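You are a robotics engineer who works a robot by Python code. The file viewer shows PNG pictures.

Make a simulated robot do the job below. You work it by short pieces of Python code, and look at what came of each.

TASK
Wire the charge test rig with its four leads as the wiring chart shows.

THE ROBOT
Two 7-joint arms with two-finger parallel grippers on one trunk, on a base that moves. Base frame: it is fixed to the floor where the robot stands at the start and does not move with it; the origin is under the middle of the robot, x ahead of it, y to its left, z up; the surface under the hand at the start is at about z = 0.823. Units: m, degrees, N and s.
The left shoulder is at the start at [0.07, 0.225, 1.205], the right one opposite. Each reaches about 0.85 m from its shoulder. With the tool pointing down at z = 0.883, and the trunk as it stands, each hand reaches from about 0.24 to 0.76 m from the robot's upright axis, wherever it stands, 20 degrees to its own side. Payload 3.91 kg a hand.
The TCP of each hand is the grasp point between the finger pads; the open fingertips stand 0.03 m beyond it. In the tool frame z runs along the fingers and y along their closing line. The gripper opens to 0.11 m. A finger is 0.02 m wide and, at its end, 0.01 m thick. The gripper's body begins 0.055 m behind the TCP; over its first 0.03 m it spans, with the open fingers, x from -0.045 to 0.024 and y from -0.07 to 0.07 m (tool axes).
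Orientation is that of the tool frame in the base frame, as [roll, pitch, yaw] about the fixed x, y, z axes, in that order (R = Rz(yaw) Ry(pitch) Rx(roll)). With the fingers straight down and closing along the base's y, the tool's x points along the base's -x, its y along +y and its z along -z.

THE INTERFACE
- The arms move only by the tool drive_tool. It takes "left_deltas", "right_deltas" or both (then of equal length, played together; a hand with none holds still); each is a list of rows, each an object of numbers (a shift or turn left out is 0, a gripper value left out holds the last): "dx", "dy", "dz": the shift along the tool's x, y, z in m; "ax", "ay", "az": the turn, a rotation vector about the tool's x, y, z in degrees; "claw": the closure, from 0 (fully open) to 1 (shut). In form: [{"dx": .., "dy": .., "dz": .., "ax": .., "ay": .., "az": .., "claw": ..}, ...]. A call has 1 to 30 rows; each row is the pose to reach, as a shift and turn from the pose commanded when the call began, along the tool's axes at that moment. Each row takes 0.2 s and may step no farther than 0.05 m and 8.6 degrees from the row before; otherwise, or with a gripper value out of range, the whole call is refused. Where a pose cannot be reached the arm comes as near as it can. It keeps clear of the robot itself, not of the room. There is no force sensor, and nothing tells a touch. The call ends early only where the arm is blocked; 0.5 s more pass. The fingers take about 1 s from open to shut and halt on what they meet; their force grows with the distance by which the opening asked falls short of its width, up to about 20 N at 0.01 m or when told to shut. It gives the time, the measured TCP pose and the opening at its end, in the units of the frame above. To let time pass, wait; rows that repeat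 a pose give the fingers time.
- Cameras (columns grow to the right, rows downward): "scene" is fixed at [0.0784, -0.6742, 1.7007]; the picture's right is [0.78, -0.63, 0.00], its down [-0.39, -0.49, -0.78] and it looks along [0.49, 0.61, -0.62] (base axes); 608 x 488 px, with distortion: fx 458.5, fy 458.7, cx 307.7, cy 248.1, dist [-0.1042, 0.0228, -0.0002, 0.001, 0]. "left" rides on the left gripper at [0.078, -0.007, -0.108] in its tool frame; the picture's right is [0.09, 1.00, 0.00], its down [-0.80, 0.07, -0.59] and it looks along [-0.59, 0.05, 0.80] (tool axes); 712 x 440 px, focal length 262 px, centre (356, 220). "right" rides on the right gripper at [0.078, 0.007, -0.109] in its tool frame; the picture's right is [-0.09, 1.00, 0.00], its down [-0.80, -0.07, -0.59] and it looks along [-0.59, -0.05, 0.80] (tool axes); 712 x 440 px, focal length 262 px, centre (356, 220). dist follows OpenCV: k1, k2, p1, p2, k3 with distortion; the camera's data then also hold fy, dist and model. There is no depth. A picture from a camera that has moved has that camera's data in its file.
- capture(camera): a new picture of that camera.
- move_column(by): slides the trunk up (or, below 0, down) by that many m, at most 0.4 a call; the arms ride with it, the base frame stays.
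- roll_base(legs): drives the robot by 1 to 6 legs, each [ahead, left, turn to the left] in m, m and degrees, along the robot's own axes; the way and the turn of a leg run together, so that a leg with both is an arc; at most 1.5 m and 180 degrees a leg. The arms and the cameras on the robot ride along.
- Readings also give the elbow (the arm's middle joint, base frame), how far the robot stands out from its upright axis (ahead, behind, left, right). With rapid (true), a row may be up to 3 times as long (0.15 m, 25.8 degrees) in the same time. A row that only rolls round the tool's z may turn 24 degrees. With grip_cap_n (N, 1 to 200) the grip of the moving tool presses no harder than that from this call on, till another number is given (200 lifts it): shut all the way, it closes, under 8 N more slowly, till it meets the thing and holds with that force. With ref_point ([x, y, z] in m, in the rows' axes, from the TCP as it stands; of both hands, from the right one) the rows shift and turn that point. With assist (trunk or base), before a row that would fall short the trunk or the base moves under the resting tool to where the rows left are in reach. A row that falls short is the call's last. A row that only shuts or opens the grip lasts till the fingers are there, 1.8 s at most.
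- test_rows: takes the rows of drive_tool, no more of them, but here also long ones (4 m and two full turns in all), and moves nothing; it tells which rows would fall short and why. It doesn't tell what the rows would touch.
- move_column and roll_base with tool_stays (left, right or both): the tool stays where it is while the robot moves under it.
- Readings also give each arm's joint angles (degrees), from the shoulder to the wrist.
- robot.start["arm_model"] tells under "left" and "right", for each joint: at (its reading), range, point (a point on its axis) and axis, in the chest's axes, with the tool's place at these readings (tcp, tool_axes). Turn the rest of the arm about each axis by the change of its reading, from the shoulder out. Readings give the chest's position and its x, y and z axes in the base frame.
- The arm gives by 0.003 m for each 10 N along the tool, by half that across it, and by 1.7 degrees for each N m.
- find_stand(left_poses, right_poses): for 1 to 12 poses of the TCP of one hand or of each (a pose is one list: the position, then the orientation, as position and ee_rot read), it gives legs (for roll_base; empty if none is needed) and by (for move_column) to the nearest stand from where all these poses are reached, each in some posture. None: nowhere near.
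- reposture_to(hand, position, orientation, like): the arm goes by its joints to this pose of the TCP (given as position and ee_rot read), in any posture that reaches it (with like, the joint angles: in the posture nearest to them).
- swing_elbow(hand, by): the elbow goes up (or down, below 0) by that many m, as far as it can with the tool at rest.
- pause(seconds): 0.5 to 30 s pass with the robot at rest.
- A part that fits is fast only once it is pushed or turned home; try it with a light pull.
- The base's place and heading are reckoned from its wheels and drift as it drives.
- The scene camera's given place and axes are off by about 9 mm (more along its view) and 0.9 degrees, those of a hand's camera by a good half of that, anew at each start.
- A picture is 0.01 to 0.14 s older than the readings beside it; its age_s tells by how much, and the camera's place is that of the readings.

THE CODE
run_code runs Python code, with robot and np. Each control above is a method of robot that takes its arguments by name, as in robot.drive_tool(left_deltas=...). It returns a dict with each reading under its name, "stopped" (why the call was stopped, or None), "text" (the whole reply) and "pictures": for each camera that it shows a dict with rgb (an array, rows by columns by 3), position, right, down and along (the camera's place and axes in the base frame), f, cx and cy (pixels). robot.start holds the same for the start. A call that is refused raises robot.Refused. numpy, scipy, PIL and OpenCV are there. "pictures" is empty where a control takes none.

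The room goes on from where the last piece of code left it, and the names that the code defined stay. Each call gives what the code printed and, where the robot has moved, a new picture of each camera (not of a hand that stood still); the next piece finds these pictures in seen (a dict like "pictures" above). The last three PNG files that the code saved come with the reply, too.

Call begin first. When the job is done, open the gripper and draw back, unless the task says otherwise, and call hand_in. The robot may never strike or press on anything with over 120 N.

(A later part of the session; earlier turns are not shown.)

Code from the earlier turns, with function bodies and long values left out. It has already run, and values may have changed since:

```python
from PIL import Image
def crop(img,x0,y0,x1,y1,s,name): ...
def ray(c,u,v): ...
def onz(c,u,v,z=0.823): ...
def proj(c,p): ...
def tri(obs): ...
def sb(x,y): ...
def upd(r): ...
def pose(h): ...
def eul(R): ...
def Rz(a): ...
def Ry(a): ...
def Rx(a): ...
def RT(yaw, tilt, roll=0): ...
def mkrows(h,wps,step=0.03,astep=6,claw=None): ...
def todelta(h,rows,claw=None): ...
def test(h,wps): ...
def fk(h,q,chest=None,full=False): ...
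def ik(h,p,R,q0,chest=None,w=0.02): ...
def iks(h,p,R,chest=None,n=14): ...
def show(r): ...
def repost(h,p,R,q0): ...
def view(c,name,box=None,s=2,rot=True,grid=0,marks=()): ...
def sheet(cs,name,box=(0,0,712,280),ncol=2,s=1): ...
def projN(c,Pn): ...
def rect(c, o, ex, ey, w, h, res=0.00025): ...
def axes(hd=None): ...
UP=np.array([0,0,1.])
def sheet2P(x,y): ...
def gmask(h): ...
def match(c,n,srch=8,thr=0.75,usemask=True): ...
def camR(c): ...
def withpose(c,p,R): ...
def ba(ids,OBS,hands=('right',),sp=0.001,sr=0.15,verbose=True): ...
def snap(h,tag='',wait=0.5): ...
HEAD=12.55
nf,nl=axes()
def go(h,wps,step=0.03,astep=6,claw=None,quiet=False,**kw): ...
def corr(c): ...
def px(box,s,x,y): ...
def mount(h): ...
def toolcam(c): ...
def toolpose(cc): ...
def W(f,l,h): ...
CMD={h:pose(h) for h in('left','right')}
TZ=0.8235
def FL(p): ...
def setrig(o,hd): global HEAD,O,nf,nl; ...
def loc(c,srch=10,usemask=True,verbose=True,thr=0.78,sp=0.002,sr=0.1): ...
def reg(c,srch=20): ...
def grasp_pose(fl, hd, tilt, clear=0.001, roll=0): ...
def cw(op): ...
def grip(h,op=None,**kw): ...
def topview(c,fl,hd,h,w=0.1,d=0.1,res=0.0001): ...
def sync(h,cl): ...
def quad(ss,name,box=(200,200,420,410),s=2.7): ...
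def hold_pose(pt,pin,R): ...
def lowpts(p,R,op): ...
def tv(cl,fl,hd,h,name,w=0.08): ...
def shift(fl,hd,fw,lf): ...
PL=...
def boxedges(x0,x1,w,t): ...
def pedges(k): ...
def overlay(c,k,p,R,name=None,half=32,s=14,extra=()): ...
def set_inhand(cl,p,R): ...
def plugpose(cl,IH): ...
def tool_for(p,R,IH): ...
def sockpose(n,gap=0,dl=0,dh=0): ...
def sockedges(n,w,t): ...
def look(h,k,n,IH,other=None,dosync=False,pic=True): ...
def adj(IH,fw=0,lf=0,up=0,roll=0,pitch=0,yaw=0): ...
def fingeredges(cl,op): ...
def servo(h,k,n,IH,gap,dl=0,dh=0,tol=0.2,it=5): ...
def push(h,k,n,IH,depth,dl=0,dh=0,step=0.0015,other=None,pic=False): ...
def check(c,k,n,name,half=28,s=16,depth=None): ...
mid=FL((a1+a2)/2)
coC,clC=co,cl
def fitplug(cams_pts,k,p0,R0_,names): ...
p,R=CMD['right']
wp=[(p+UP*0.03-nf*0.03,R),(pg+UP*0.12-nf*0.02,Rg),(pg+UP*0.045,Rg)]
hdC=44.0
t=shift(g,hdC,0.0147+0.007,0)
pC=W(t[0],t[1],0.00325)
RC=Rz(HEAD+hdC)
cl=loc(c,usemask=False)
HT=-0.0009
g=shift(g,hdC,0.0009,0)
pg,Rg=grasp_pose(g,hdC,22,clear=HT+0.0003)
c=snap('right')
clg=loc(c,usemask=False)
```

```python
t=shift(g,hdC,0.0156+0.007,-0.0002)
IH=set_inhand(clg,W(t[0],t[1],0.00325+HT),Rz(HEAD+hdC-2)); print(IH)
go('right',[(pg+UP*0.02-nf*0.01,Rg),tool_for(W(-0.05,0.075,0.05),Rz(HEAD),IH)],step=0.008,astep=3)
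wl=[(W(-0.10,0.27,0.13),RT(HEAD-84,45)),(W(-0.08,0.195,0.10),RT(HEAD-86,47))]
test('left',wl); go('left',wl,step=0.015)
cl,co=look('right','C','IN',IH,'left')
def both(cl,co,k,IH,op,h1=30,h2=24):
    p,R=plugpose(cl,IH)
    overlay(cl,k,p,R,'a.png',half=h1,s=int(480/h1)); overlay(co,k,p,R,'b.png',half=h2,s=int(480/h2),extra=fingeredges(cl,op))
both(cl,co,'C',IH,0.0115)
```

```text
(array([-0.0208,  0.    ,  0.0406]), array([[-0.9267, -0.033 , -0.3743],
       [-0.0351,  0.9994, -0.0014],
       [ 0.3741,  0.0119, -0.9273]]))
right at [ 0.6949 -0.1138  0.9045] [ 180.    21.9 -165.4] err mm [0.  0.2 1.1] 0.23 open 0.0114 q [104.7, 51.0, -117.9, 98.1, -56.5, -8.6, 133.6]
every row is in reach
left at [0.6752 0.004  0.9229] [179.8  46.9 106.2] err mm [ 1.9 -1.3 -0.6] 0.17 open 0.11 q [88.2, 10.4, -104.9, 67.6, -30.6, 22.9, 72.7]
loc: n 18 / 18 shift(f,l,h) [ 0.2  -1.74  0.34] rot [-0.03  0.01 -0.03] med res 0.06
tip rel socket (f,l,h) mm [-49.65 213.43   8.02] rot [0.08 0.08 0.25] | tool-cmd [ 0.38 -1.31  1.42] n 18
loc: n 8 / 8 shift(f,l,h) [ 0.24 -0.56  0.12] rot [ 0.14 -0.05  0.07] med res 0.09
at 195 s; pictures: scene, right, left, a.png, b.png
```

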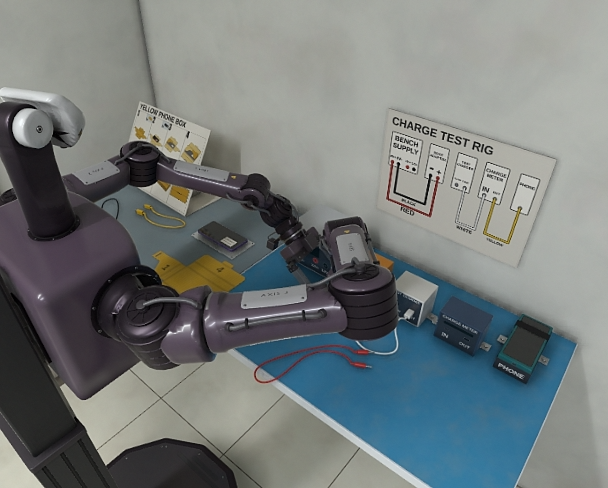

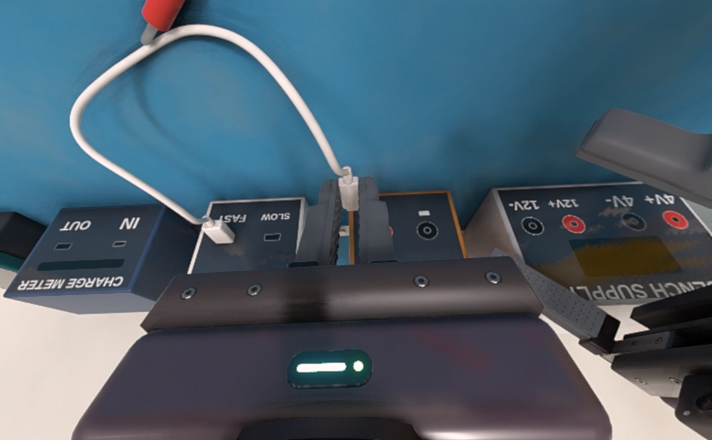

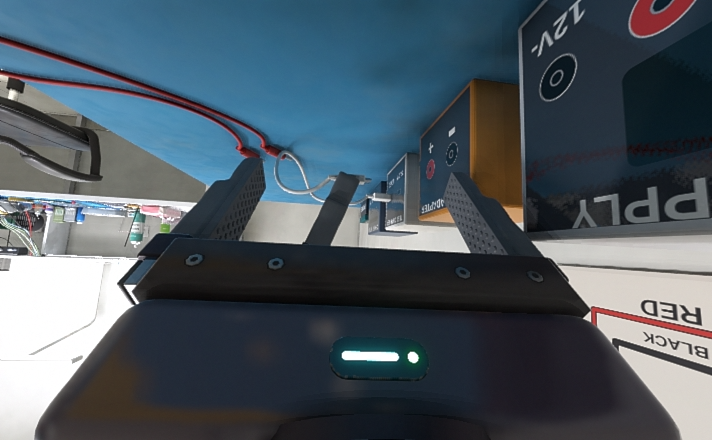

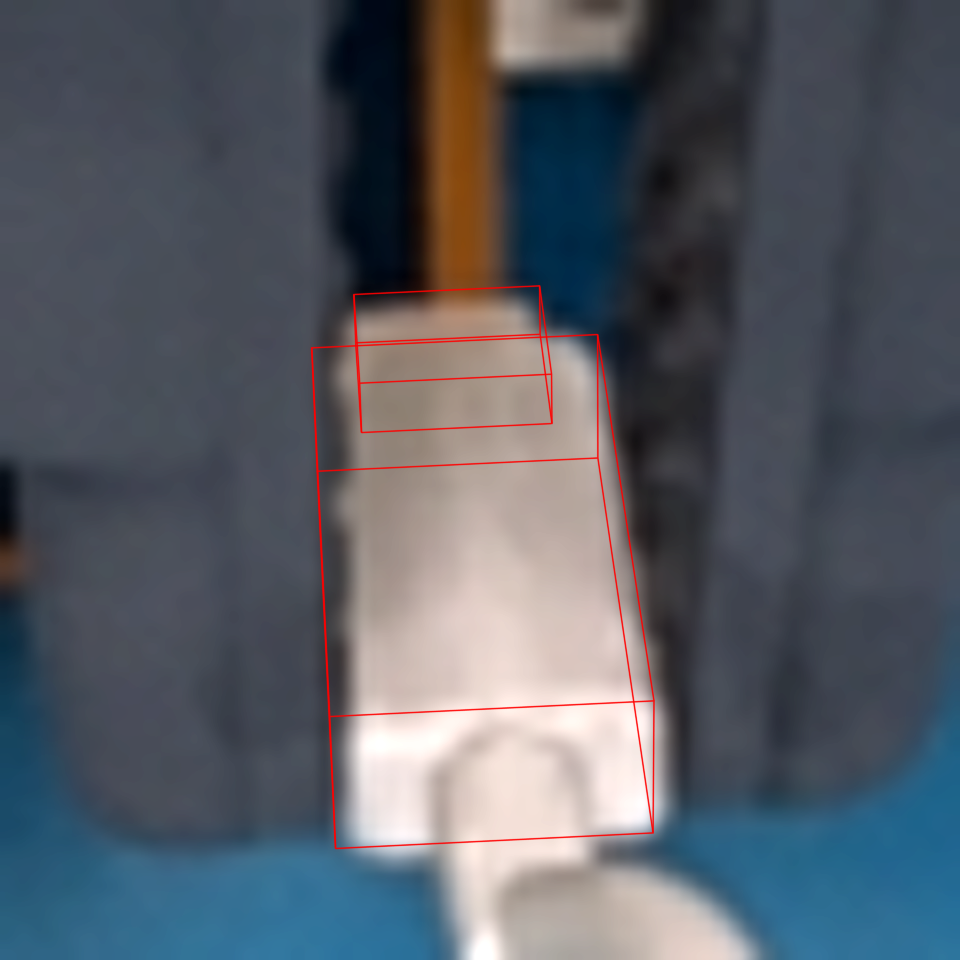

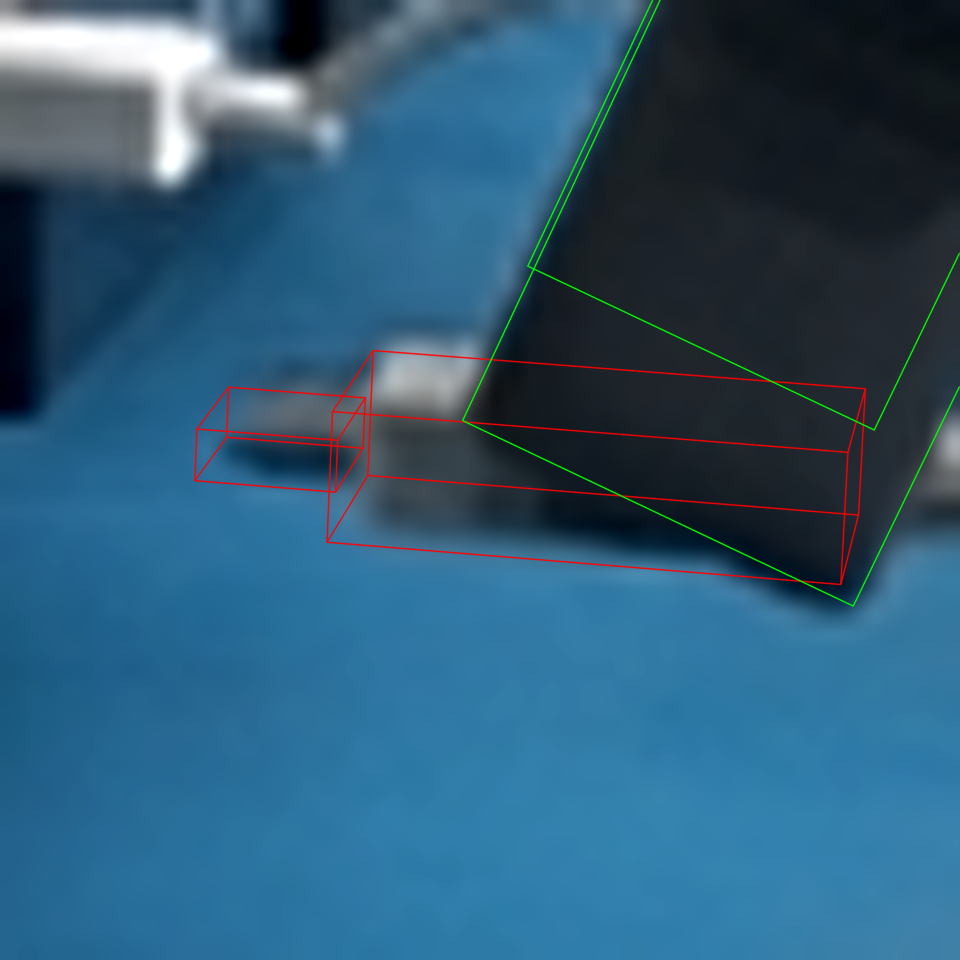

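```python
IH2=adj(IH,-1.3,0,0.7,0,0,1.3)
both(cl,co,'C',IH2,0.0115)
test('right',[tool_for(W(-0.06,0.05,0.13),Rz(HEAD),IH2),tool_for(W(-0.06,-0.10,0.13),Rz(HEAD),IH2),tool_for(*sockpose('IN',0.03),IH2),tool_for(*sockpose('IN',-0.015),IH2)])
```

```text
every row is in reach
at 195 s; pictures: scene, a.png, b.png
```

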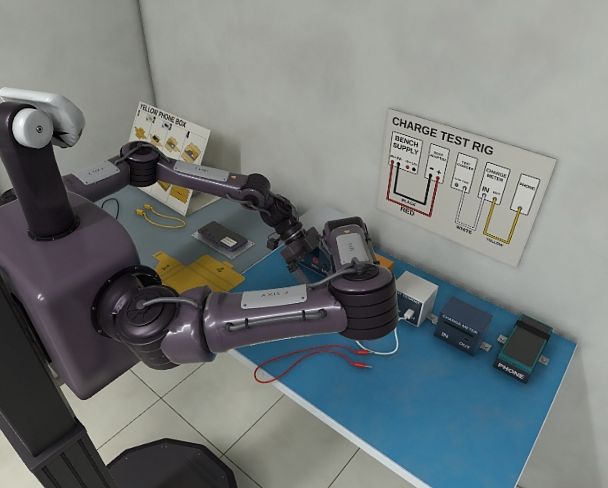

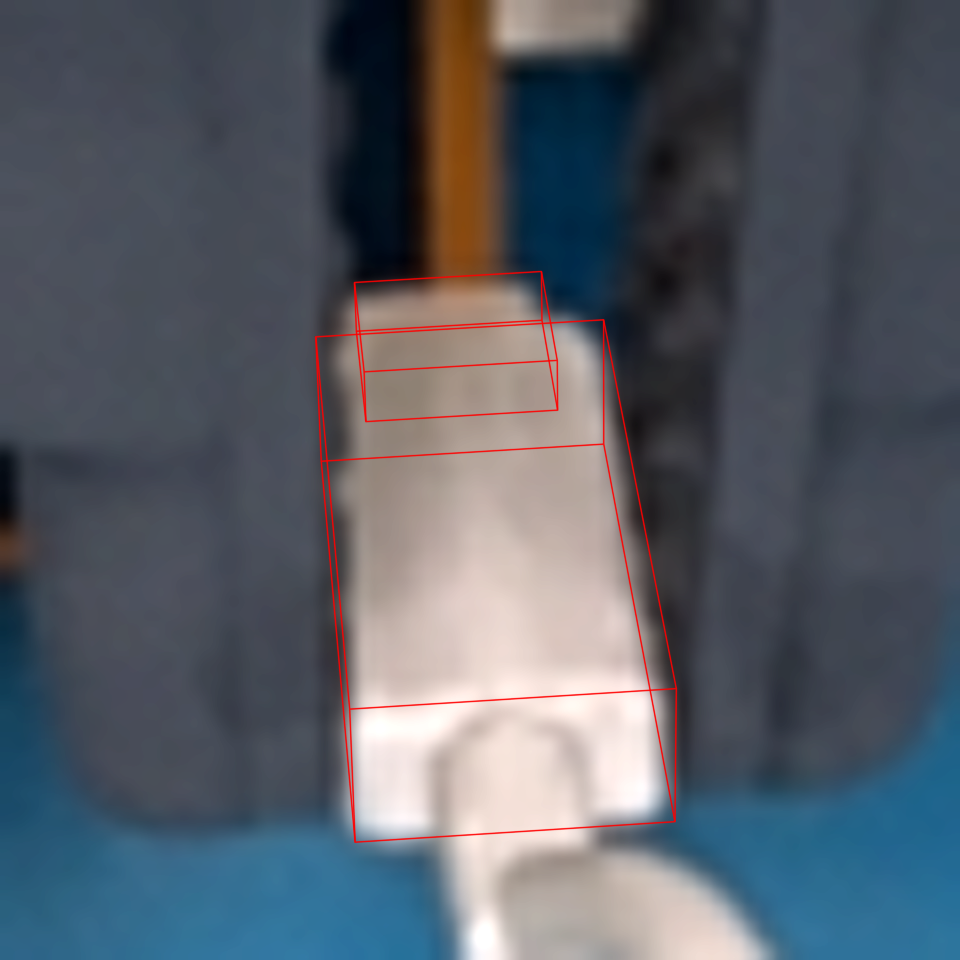

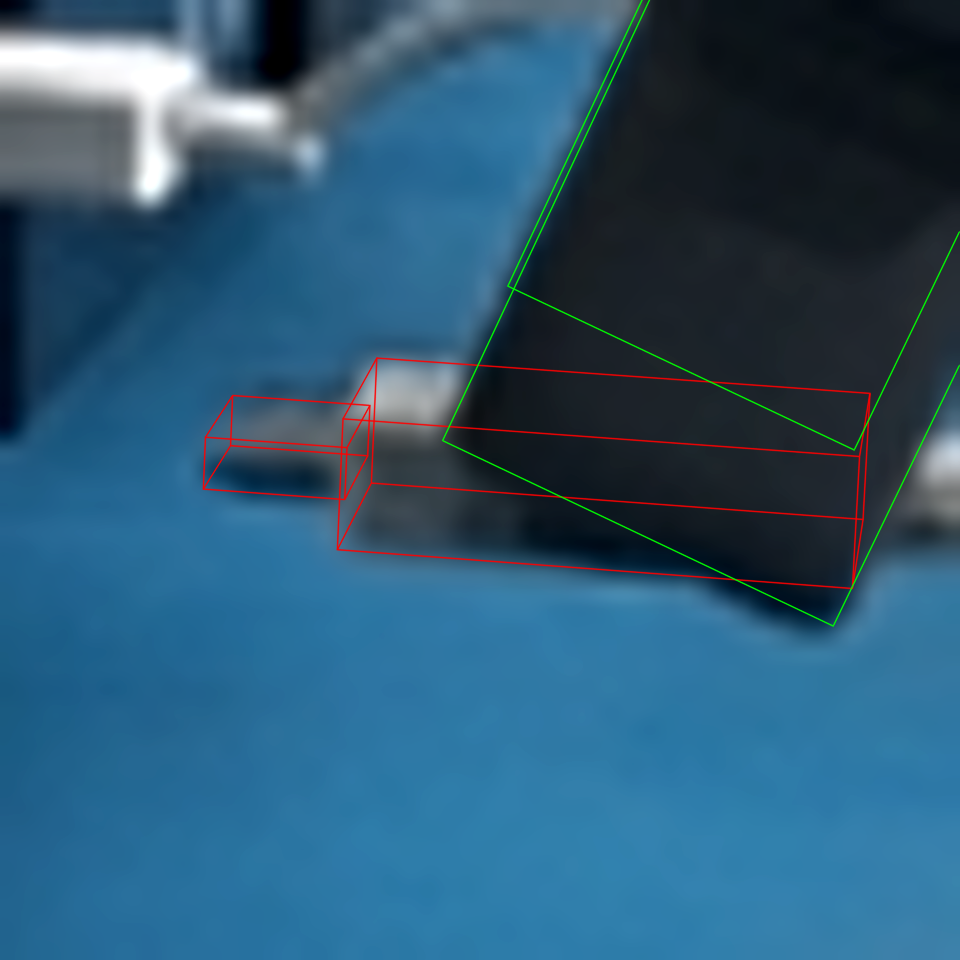

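```python
IH=adj(IH2,0,0.2,0)
go('left',[(W(-0.12,0.27,0.14),RT(HEAD-80,45))],step=0.015)
go('right',[tool_for(W(-0.06,0.05,0.125),Rz(HEAD),IH),tool_for(W(-0.06,-0.06,0.125),Rz(HEAD),IH)],step=0.008)
c1=snap('left'); r1=snap('right',wait=0)
go('right',[tool_for(W(-0.06,-0.14,0.11),Rz(HEAD),IH),tool_for(*sockpose('IN',0.04,0,0.01),IH)],step=0.008)
c2=snap('left'); sheet([c1,c2],'a.png',box=(240,120,440,250),s=3.5); view(r1,'b.png',(0,0,712,280),1.5)
```

```text
left at [0.6198 0.0687 0.9635] [-179.8   45.4  112.7] err mm [ 1.7 -1.3  0. ] 0.46 open 0.11 q [93.1, 28.6, -102.3, 91.8, -34.6, 13.5, 79.5]
right at [ 0.7165 -0.2477  0.9786] [-180.    21.6 -166.9] err mm [ 1.3 -0.5  0.9] 0.39 open 0.0114 q [114.8, 66.8, -117.4, 93.3, -65.3, 0.0, 115.6]
right at [ 0.7532 -0.3198  0.9062] [-180.    21.6 -166.9] err mm [1.4 0.8 0.2] 0.39 open 0.0114 q [106.7, 65.4, -122.3, 77.5, -53.3, 5.5, 103.9]
at 208 s; pictures: scene, right, left, a.png, b.png
```

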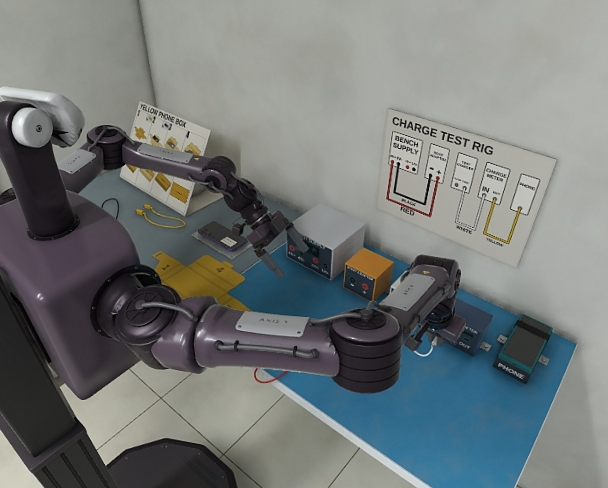

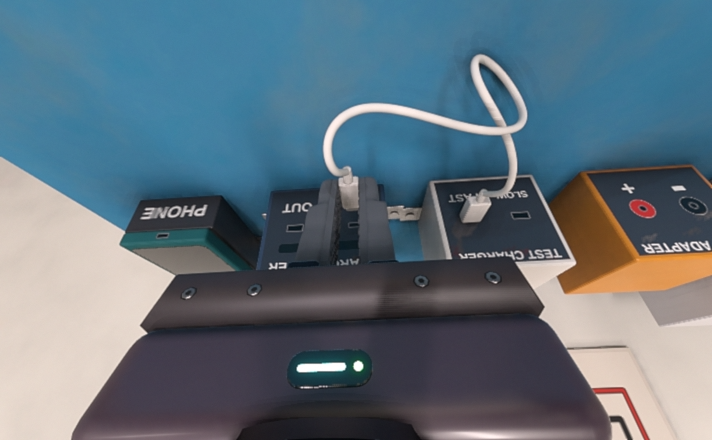

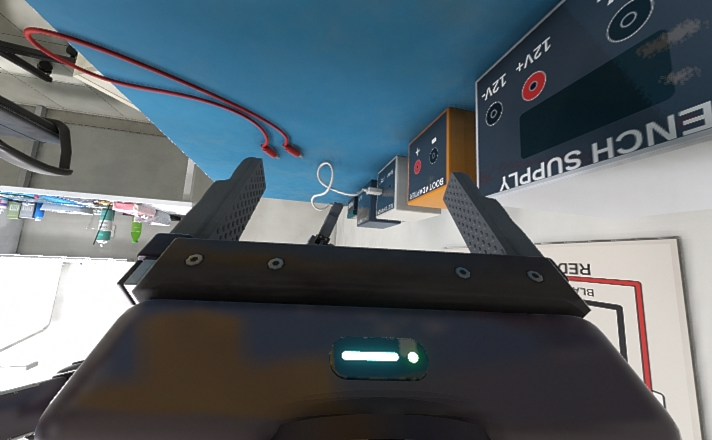

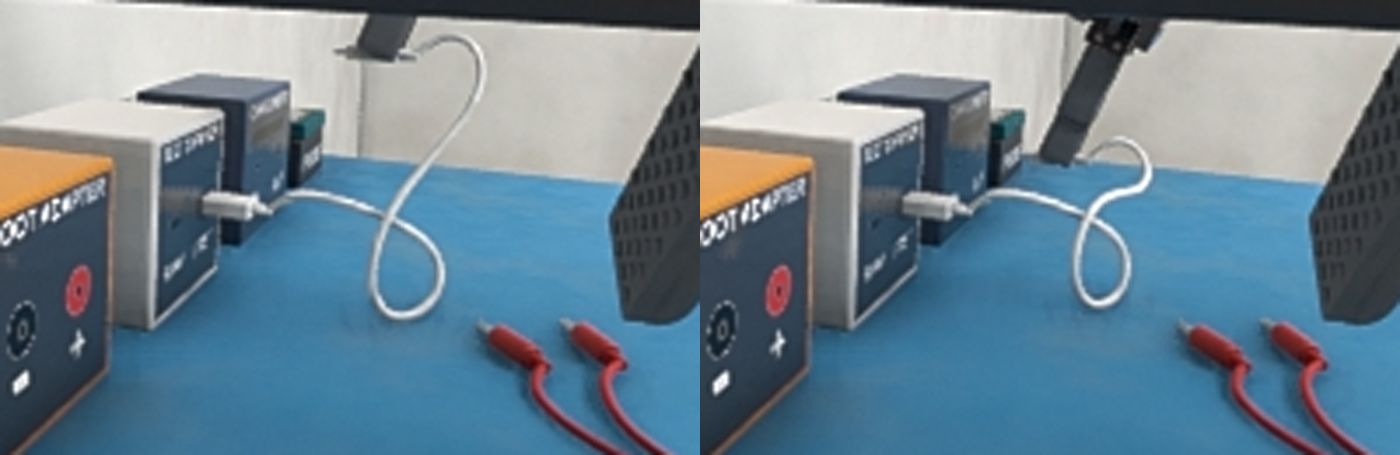

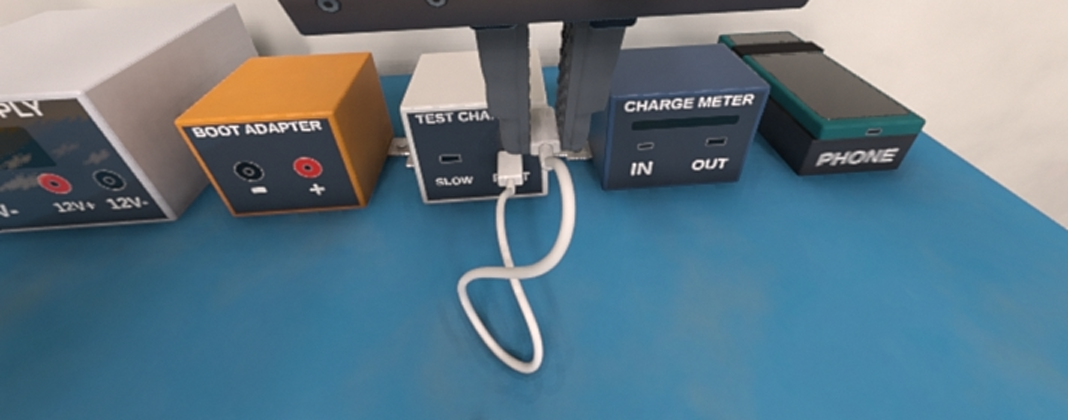

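```python
cl,_=look('right','C','IN',IH,dosync=True,pic=False)
go('right',[tool_for(*sockpose('IN',0.02),IH),tool_for(*sockpose('IN',0.005),IH)],step=0.006)
cl=servo('right','C','IN',IH,0.002,it=8)
cl,co=look('right','C','IN',IH)
```

```text
tip rel socket (f,l,h) mm [-39.     0.55  11.04] rot [0.05 0.47 0.08] | tool-cmd [1.24 0.49 1.32] n 9
right at [ 0.7851 -0.3119  0.8944] [-180.    22.2 -166.9] err mm [-0.9  1.2 -1.6] 0.23 open 0.0114 q [102.0, 59.0, -121.4, 68.7, -50.2, 8.6, 103.7]
tip rel socket (f,l,h) mm [-6.41  0.4  -0.57] rot [ 0.03 -0.14  0.07] | tool-cmd [-1.48  0.34 -0.65] n 8
tip rel socket (f,l,h) mm [-1.51 -0.29  0.07] rot [ 0.04 -0.17  0.07] | tool-cmd [ 0.4  -0.35 -0.03] n 8
tip rel socket (f,l,h) mm [-2.2  -0.39  0.6 ] rot [ 0.03 -0.14  0.08] | tool-cmd [-0.27 -0.45  0.52] n 8
tip rel socket (f,l,h) mm [-1.63  0.67 -0.36] rot [-0.05  0.21 -0.27] | tool-cmd [ 0.48  0.85 -0.23] n 8
tip rel socket (f,l,h) mm [-1.71 -0.15 -0.8 ] rot [-0.07  0.16 -0.26] | tool-cmd [ 0.37  0.03 -0.7 ] n 8
tip rel socket (f,l,h) mm [-2.   -0.28  0.25] rot [ 0.3  -0.14  0.25] | tool-cmd [-0.07 -0.58  0.16] n 8
tip rel socket (f,l,h) mm [-2.68 -0.33 -0.23] rot [-0.33  0.01  0.26] | tool-cmd [-0.68 -0.32 -0.22] n 8
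tip rel socket (f,l,h) mm [-1.55  0.03  0.56] rot [ 0.04 -0.09 -0.22] | tool-cmd [0.4  0.14 0.5 ] n 8
loc: n 8 / 8 shift(f,l,h) [ 0.88  0.76 -0.99] rot [-0.01  0.    0.01] med res 0.06
tip rel socket (f,l,h) mm [-2.23  0.03  0.1 ] rot [ 0.04 -0.04 -0.22] | tool-cmd [-0.25  0.13  0.08] n 8
at 219 s; pictures: scene, right, a.png
```

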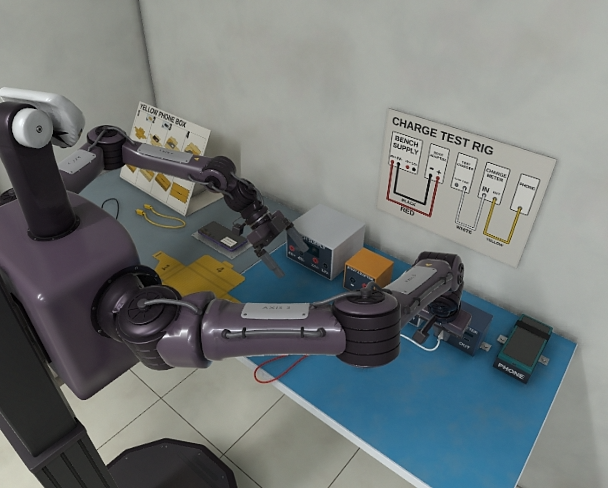

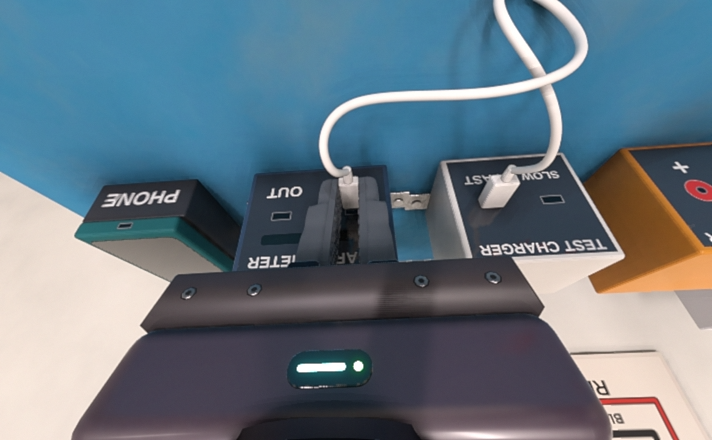

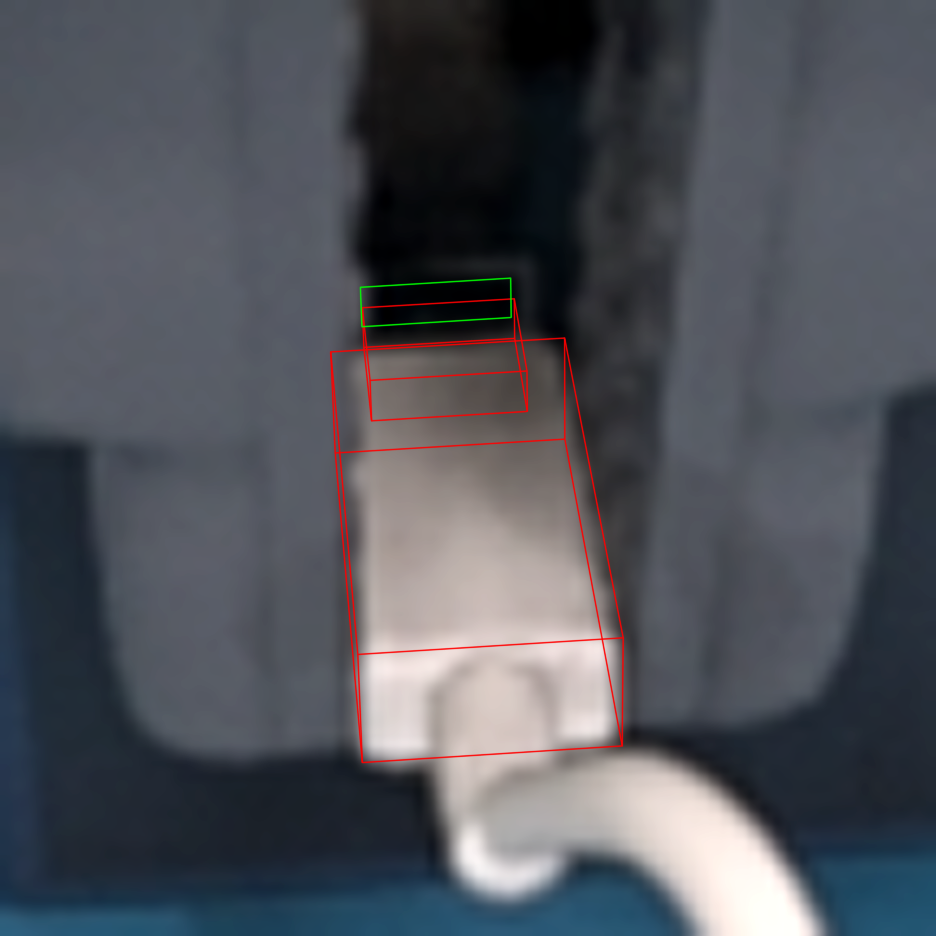

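```python
for d in(0.0015,0.003,0.005):
    cl,co=push('right','C','IN',IH,d)
    if d*1000-cl['rel'][0]>2.8: break
cl,co=look('right','C','IN',IH)
```

```text
cmd depth 1.5: tip rel socket (f,l,h) mm [0.46 0.07 0.  ] rot [-0.01  0.04 -0.27] | tool-cmd [-1.02  0.23  0.03] n 9
cmd depth 3.0: tip rel socket (f,l,h) mm [1.14 0.28 0.03] rot [-0.02  0.21 -0.28] | tool-cmd [-1.75  0.45  0.15] n 9
cmd depth 5.0: tip rel socket (f,l,h) mm [1.77 0.31 0.  ] rot [ 0.03  0.34 -0.28] | tool-cmd [-3.06  0.46  0.2 ] n 9
loc: n 9 / 9 shift(f,l,h) [ 1.23 -0.45 -0.41] rot [-0.06  0.05 -0.05] med res 0.09
tip rel socket (f,l,h) mm [1.79 0.31 0.  ] rot [ 0.02  0.34 -0.29] | tool-cmd [-3.04  0.46  0.2 ] n 9
at 223 s; pictures: scene, right, a.png
```

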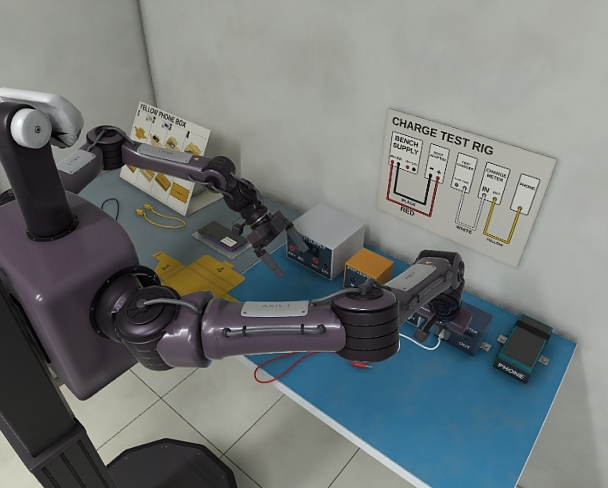

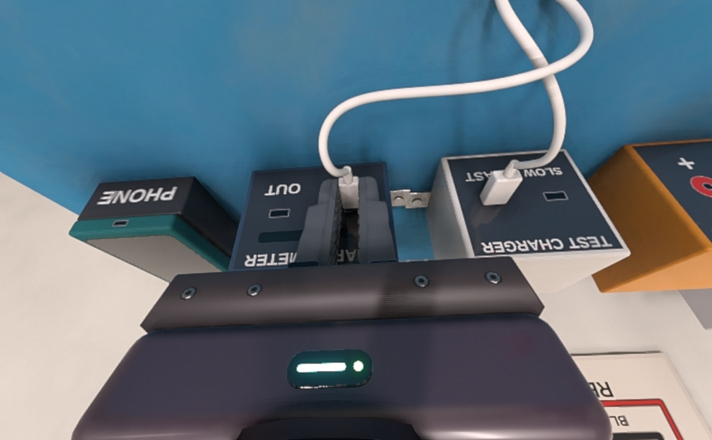

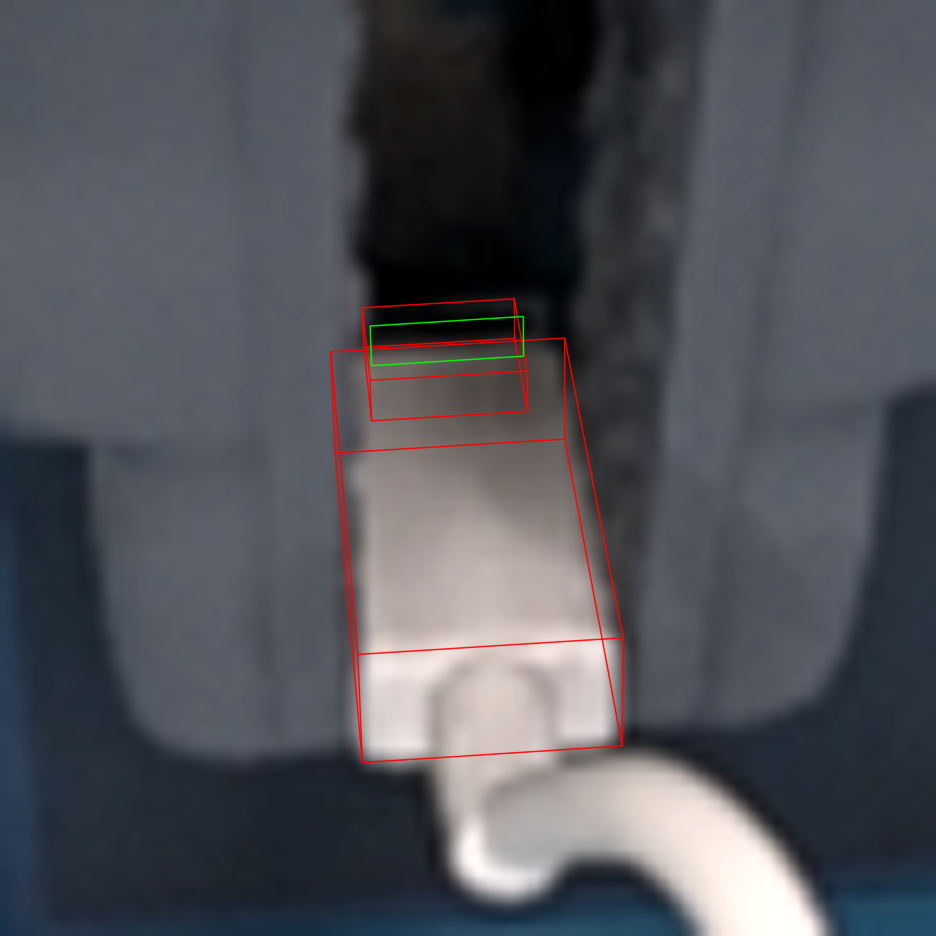

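```python
for d in(0.007,0.009,0.011,0.0125,0.014):
    cl,co=push('right','C','IN',IH,d,dl=0.0003)
    if d*1000-cl['rel'][0]>6: break
cl,co=look('right','C','IN',IH)
```

```text
cmd depth 7.0: tip rel socket (f,l,h) mm [ 2.91  0.08 -0.05] rot [ 0.03  0.52 -0.34] | tool-cmd [-3.83 -0.04  0.25] n 9
cmd depth 9.0: tip rel socket (f,l,h) mm [ 3.64 -0.16 -0.06] rot [ 0.03  0.64 -0.27] | tool-cmd [-5.04 -0.32  0.31] n 10
cmd depth 11.0: tip rel socket (f,l,h) mm [ 7.08 -0.2  -0.1 ] rot [-0.08  0.54 -0.41] | tool-cmd [-3.65 -0.22  0.22] n 9
cmd depth 12.5: tip rel socket (f,l,h) mm [ 7.11 -0.19 -0.1 ] rot [-0.07  0.79 -0.44] | tool-cmd [-4.99 -0.2   0.35] n 9
cmd depth 14.0: tip rel socket (f,l,h) mm [ 7.17 -0.19 -0.23] rot [-0.03  0.88 -0.43] | tool-cmd [-6.38 -0.23  0.28] n 9
loc: n 9 / 9 shift(f,l,h) [ 0.95  0.77 -0.09] rot [-0.04  0.05 -0.12] med res 0.05
tip rel socket (f,l,h) mm [ 7.18 -0.19 -0.27] rot [-0.03  0.9  -0.43] | tool-cmd [-6.36 -0.23  0.25] n 9
at 229 s; pictures: scene, right, a.png
```

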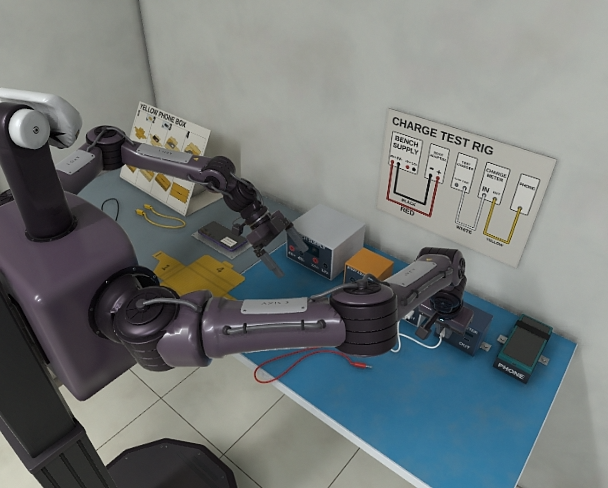

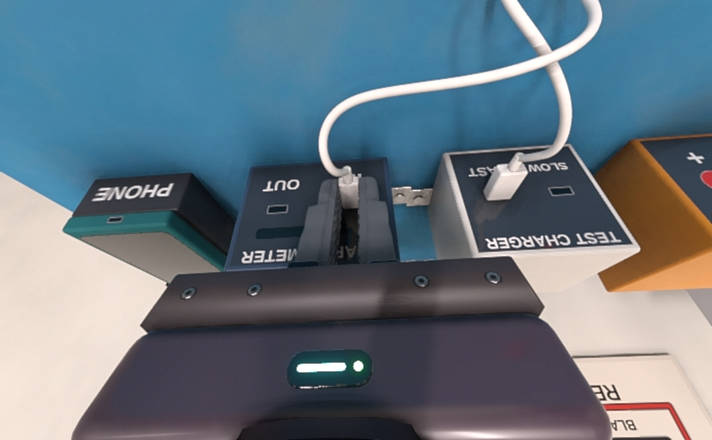

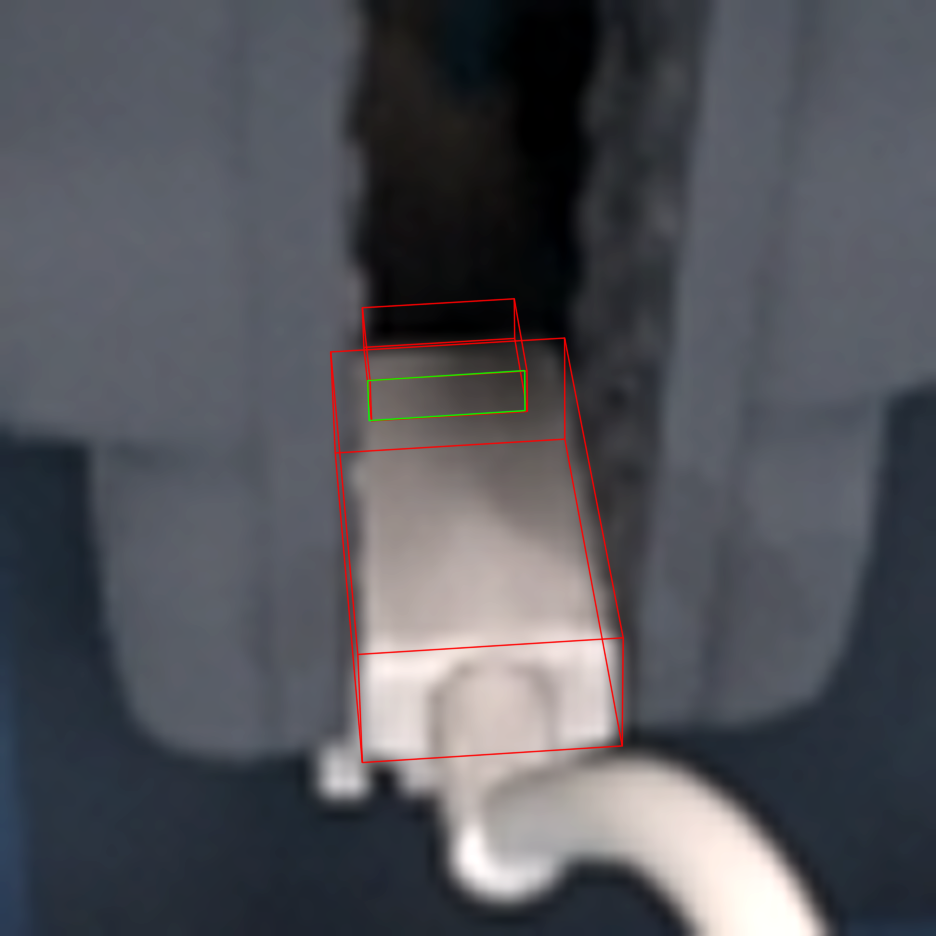

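```python
for d in(0.0075,0.0058,0.0125,0.0078):
    cl,co=push('right','C','IN',IH,d,dl=-0.0001)
grip('right',0.026)
p,R=CMD['right']; go('right',[(p+UP*0.02,R),(p+UP*0.07-nf*0.005,R)],step=0.008)
c=snap('right'); Image.fromarray(np.hstack([check(c,'C','IN',None,half=24,depth=0.007),check(c,'A','FAST',None,half=24)])).save('a.png')
```

```text
cmd depth 7.5: tip rel socket (f,l,h) mm [ 7.18 -0.17 -0.2 ] rot [-0.02  0.29 -0.32] | tool-cmd [-0.17  0.12 -0.03] n 9
cmd depth 5.8: tip rel socket (f,l,h) mm [ 7.15 -0.17 -0.13] rot [-0.08 -0.22 -0.37] | tool-cmd [ 1.23  0.19 -0.26] n 8
cmd depth 12.5: tip rel socket (f,l,h) mm [ 7.17 -0.18 -0.23] rot [ 0.02  0.68 -0.27] | tool-cmd [-4.99  0.07  0.16] n 9
cmd depth 7.8: tip rel socket (f,l,h) mm [ 7.17 -0.17 -0.21] rot [ 0.01  0.11 -0.24] | tool-cmd [-0.58  0.07 -0.14] n 9
right opening 0.0266 None
right at [ 0.7928 -0.3112  0.9662] [ 179.8   21.9 -167.1] err mm [-0.8  0.3  0.2] 0.3 open 0.0266 q [110.0, 57.6, -121.1, 67.0, -58.8, 11.2, 102.6]
loc: n 13 / 13 shift(f,l,h) [ 0.16  0.65 -0.47] rot [ 0.02  0.03 -0.05] med res 0.05
loc: n 13 / 13 shift(f,l,h) [ 0.16  0.65 -0.47] rot [ 0.02  0.03 -0.05] med res 0.05
at 239 s; pictures: scene, right, a.png
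```

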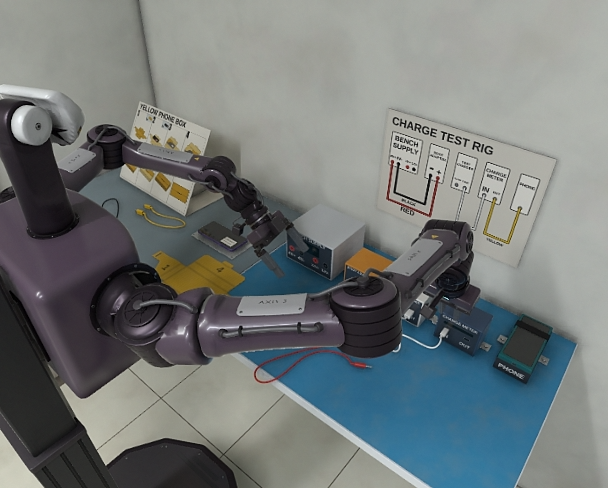

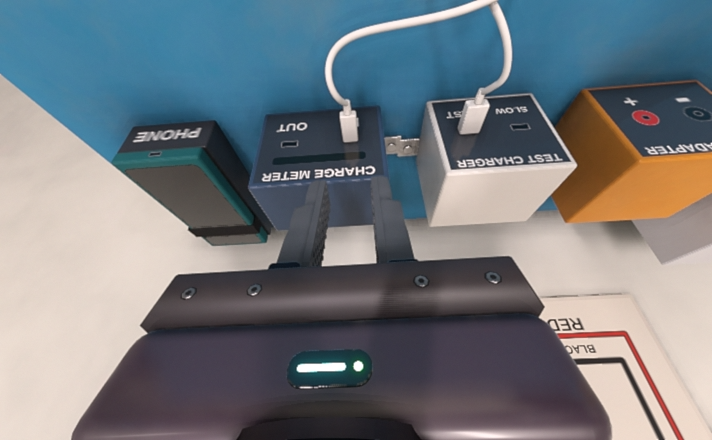

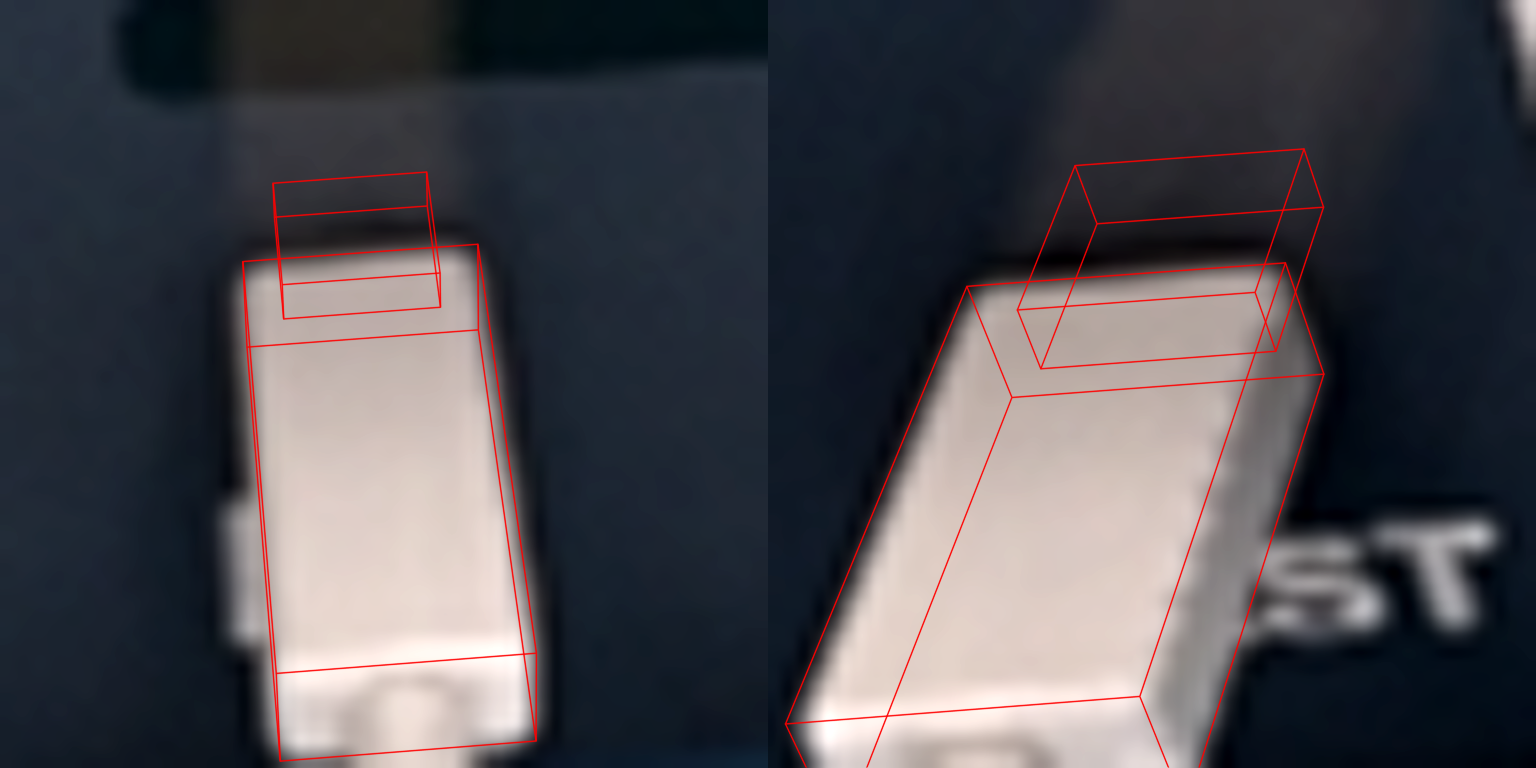

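```python
S=snap('scene',wait=0)
wp=[(W(-0.10,-0.12,0.19),RT(HEAD,20)),(W(-0.16,-0.02,0.13),RT(HEAD-45,15))]
test('right',wp)
go('right',wp,step=0.02,claw=cw(0.03))
c=snap('right'); cl=loc(c,usemask=False); view(c,'a.png',(150,0,550,280),3,grid=20)
```

```text
right hand would fall short: row 2 (row 2: joint 5, 7 at its end (1 is at the shoulder); short by 0.005 m and 2.0 degrees; another posture of the arm reaches the last pose; with assist the robot looks for a place from which the rows are in reach)
!! stopped None short True err 0.004766871358274546 1.6406979976336127
time_s: 242.3
left_position: [0.6199, 0.0693, 0.9632]
left_ee_rot: [-179.8, 45.2, 112.6]
left_opening: 0.11
left_joint angles: [93.1, 28.6, -102.3, 91.8, -34.6, 13.6, 79.5]
left_elbow: [0.334, 0.435, 1.2072]
right_position: [0.6436, -0.2249, 0.9563]
right_ee_rot: [179.9, 15.0, 149.0]
right_opening: 0.0304
right_joint angles: [107.0, 62.9, -107.6, 103.4, -83.9, -8.3, 173.1]
right_elbow: [0.395, -0.4066, 1.2354]
right hand out of reach, approached as far as the arm can: row 13 (row 13: joint 5, 7 at its end (1 is at the shoulder); short by 0.006 m and 2.0 degrees)
right joints allow a turn about the tool's z of: [0.0, -350.0]
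trunk travel left (down, up): [-0.693, 0.247]
robot x, y, heading: [0.0738, 0.0162, 12.5]
stands out: [0.613, 0.265, 0.422, 0.558]
chest position: [0.0829, 0.0162, 1.196]
chest axes: [[0.9758, 0.2185, -0.0046], [-0.2185, 0.9758, 0.0016], [0.0048, -0.0006, 1.0]]
Traceback (most recent call last):
  File "code55", line 5, in <module>
    go('right',wp,step=0.02,claw=cw(0.03))
    ~~^^^^^^^^^^^^^^^^^^^^^^^^^^^^^^^^^^^^
  File "code15", line 15, in go
    raise RuntimeError('move did not complete')
RuntimeError: move did not complete
at 242 s; pictures: scene, right
```

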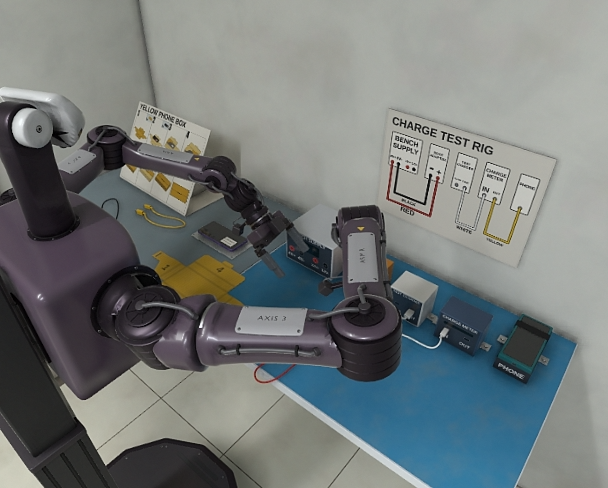

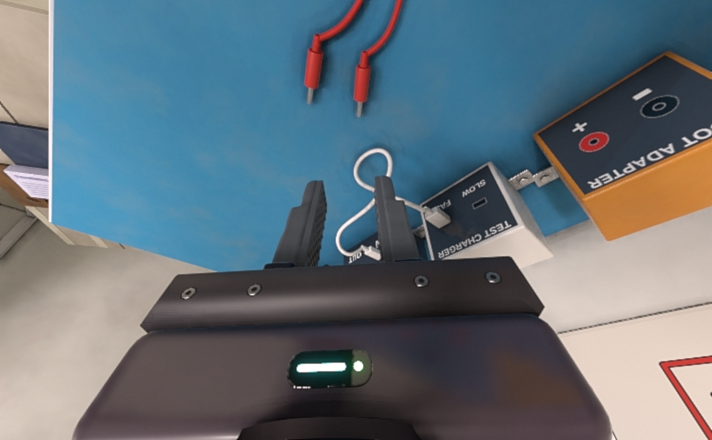

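```python
c=snap('right'); cl=loc(c,usemask=False); sync('right',cl)
for nm,(a,b) in dict(r1=((363,67),(359,116)),r2=((315,52),(310,103))).items():
    a1=FL(onz(cl,*a,TZ+HT+0.005)); a2=FL(onz(cl,*b,TZ+HT+0.005)); print(nm,a1,a2,np.degrees(np.arctan2(*(a2-a1)[[1,0]])))
a1=FL(onz(cl,363,67,TZ+HT+0.005)); a2=FL(onz(cl,359,116,TZ+HT+0.005)); hdR=np.degrees(np.arctan2(*(a2-a1)[[1,0]])); mid=(a1+a2)/2
tv(cl,mid,hdR,HT+0.005,'a.png',w=0.1)
for tilt in(12,20,28):
    print(tilt); pg,Rg=grasp_pose(mid,hdR,tilt); iks('right',pg,Rg,n=10); test('right',[(pg+UP*0.05,Rg),(pg,Rg)])
```

```text
loc: n 9 / 9 shift(f,l,h) [-0.05 -0.6   0.63] rot [0.03 0.01 0.01] med res 0.03
sync: cam-tool minus cmd (f,l,h) [ 0.14 -0.23  0.52] rot [-0.06 -0.11  0.24] | minus reading [-0.  -0.4  1.2]
r1 [-0.1664  0.0048  0.0041] [-0.1411 -0.027   0.0041] -51.45074249079402
r2 [-0.1998 -0.0114  0.0041] [-0.1804 -0.046   0.0041] -60.70695408839668
12
   [  10.   13.    2.  104.   13. -107.   36.] margin 8 elbow [ 0.28 -0.24  0.91]
   [ -58.  141.   25.  101.  -47.    5. -165.] margin 6 elbow [ 0.44 -0.32  1.3 ]
   [ 112.   49. -137.   99.  -60.   -2. -172.] margin 0 elbow [ 0.44 -0.36  1.26]
right hand would fall short: row 1, 2 (row 1: joint 5, 7 at its end (1 is at the shoulder); short by 0.049 m and 8.0 degrees; another posture of the arm reaches the last pose; with assist the robot looks for a place from which the rows are in reach)
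20
   [   6.   18.   -3.  108.   11. -101.   44.] margin 14 elbow [ 0.27 -0.27  0.91]
   [ -60.  141.   28.  105.  -52.   -6. -161.] margin 6 elbow [ 0.45 -0.32  1.3 ]
   [ 105.   52. -127.  102.  -67.  -16. -170.] margin 2 elbow [ 0.44 -0.37  1.23]
right hand would fall short: row 1, 2 (row 1: joint 5, 7 at its end (1 is at the shoulder); short by 0.052 m and 10.0 degrees; another posture of the arm reaches the last pose; with assist the robot looks for a place from which the rows are in reach)
28
   [  3.  26. -10. 111.  10. -97.  55.] margin 18 elbow [ 0.26 -0.31  0.93]
   [  4.  28. -13. 111.  20. -97.  48.] margin 18 elbow [ 0.26 -0.31  0.93]
   [ 104.   49. -128.  105.  -69.  -25. -163.] margin 9 elbow [ 0.44 -0.36  1.23]
   [ -63.  143.   31.  107.  -56.  -16. -155.] margin 3 elbow [ 0.45 -0.31  1.29]
right hand would fall short: row 1, 2 (row 1: joint 5, 7 at its end (1 is at the shoulder); short by 0.055 m and 15.0 degrees; another posture of the arm reaches the last pose; with assist the robot looks for a place from which the rows are in reach)
at 243 s; pictures: scene, a.png
```

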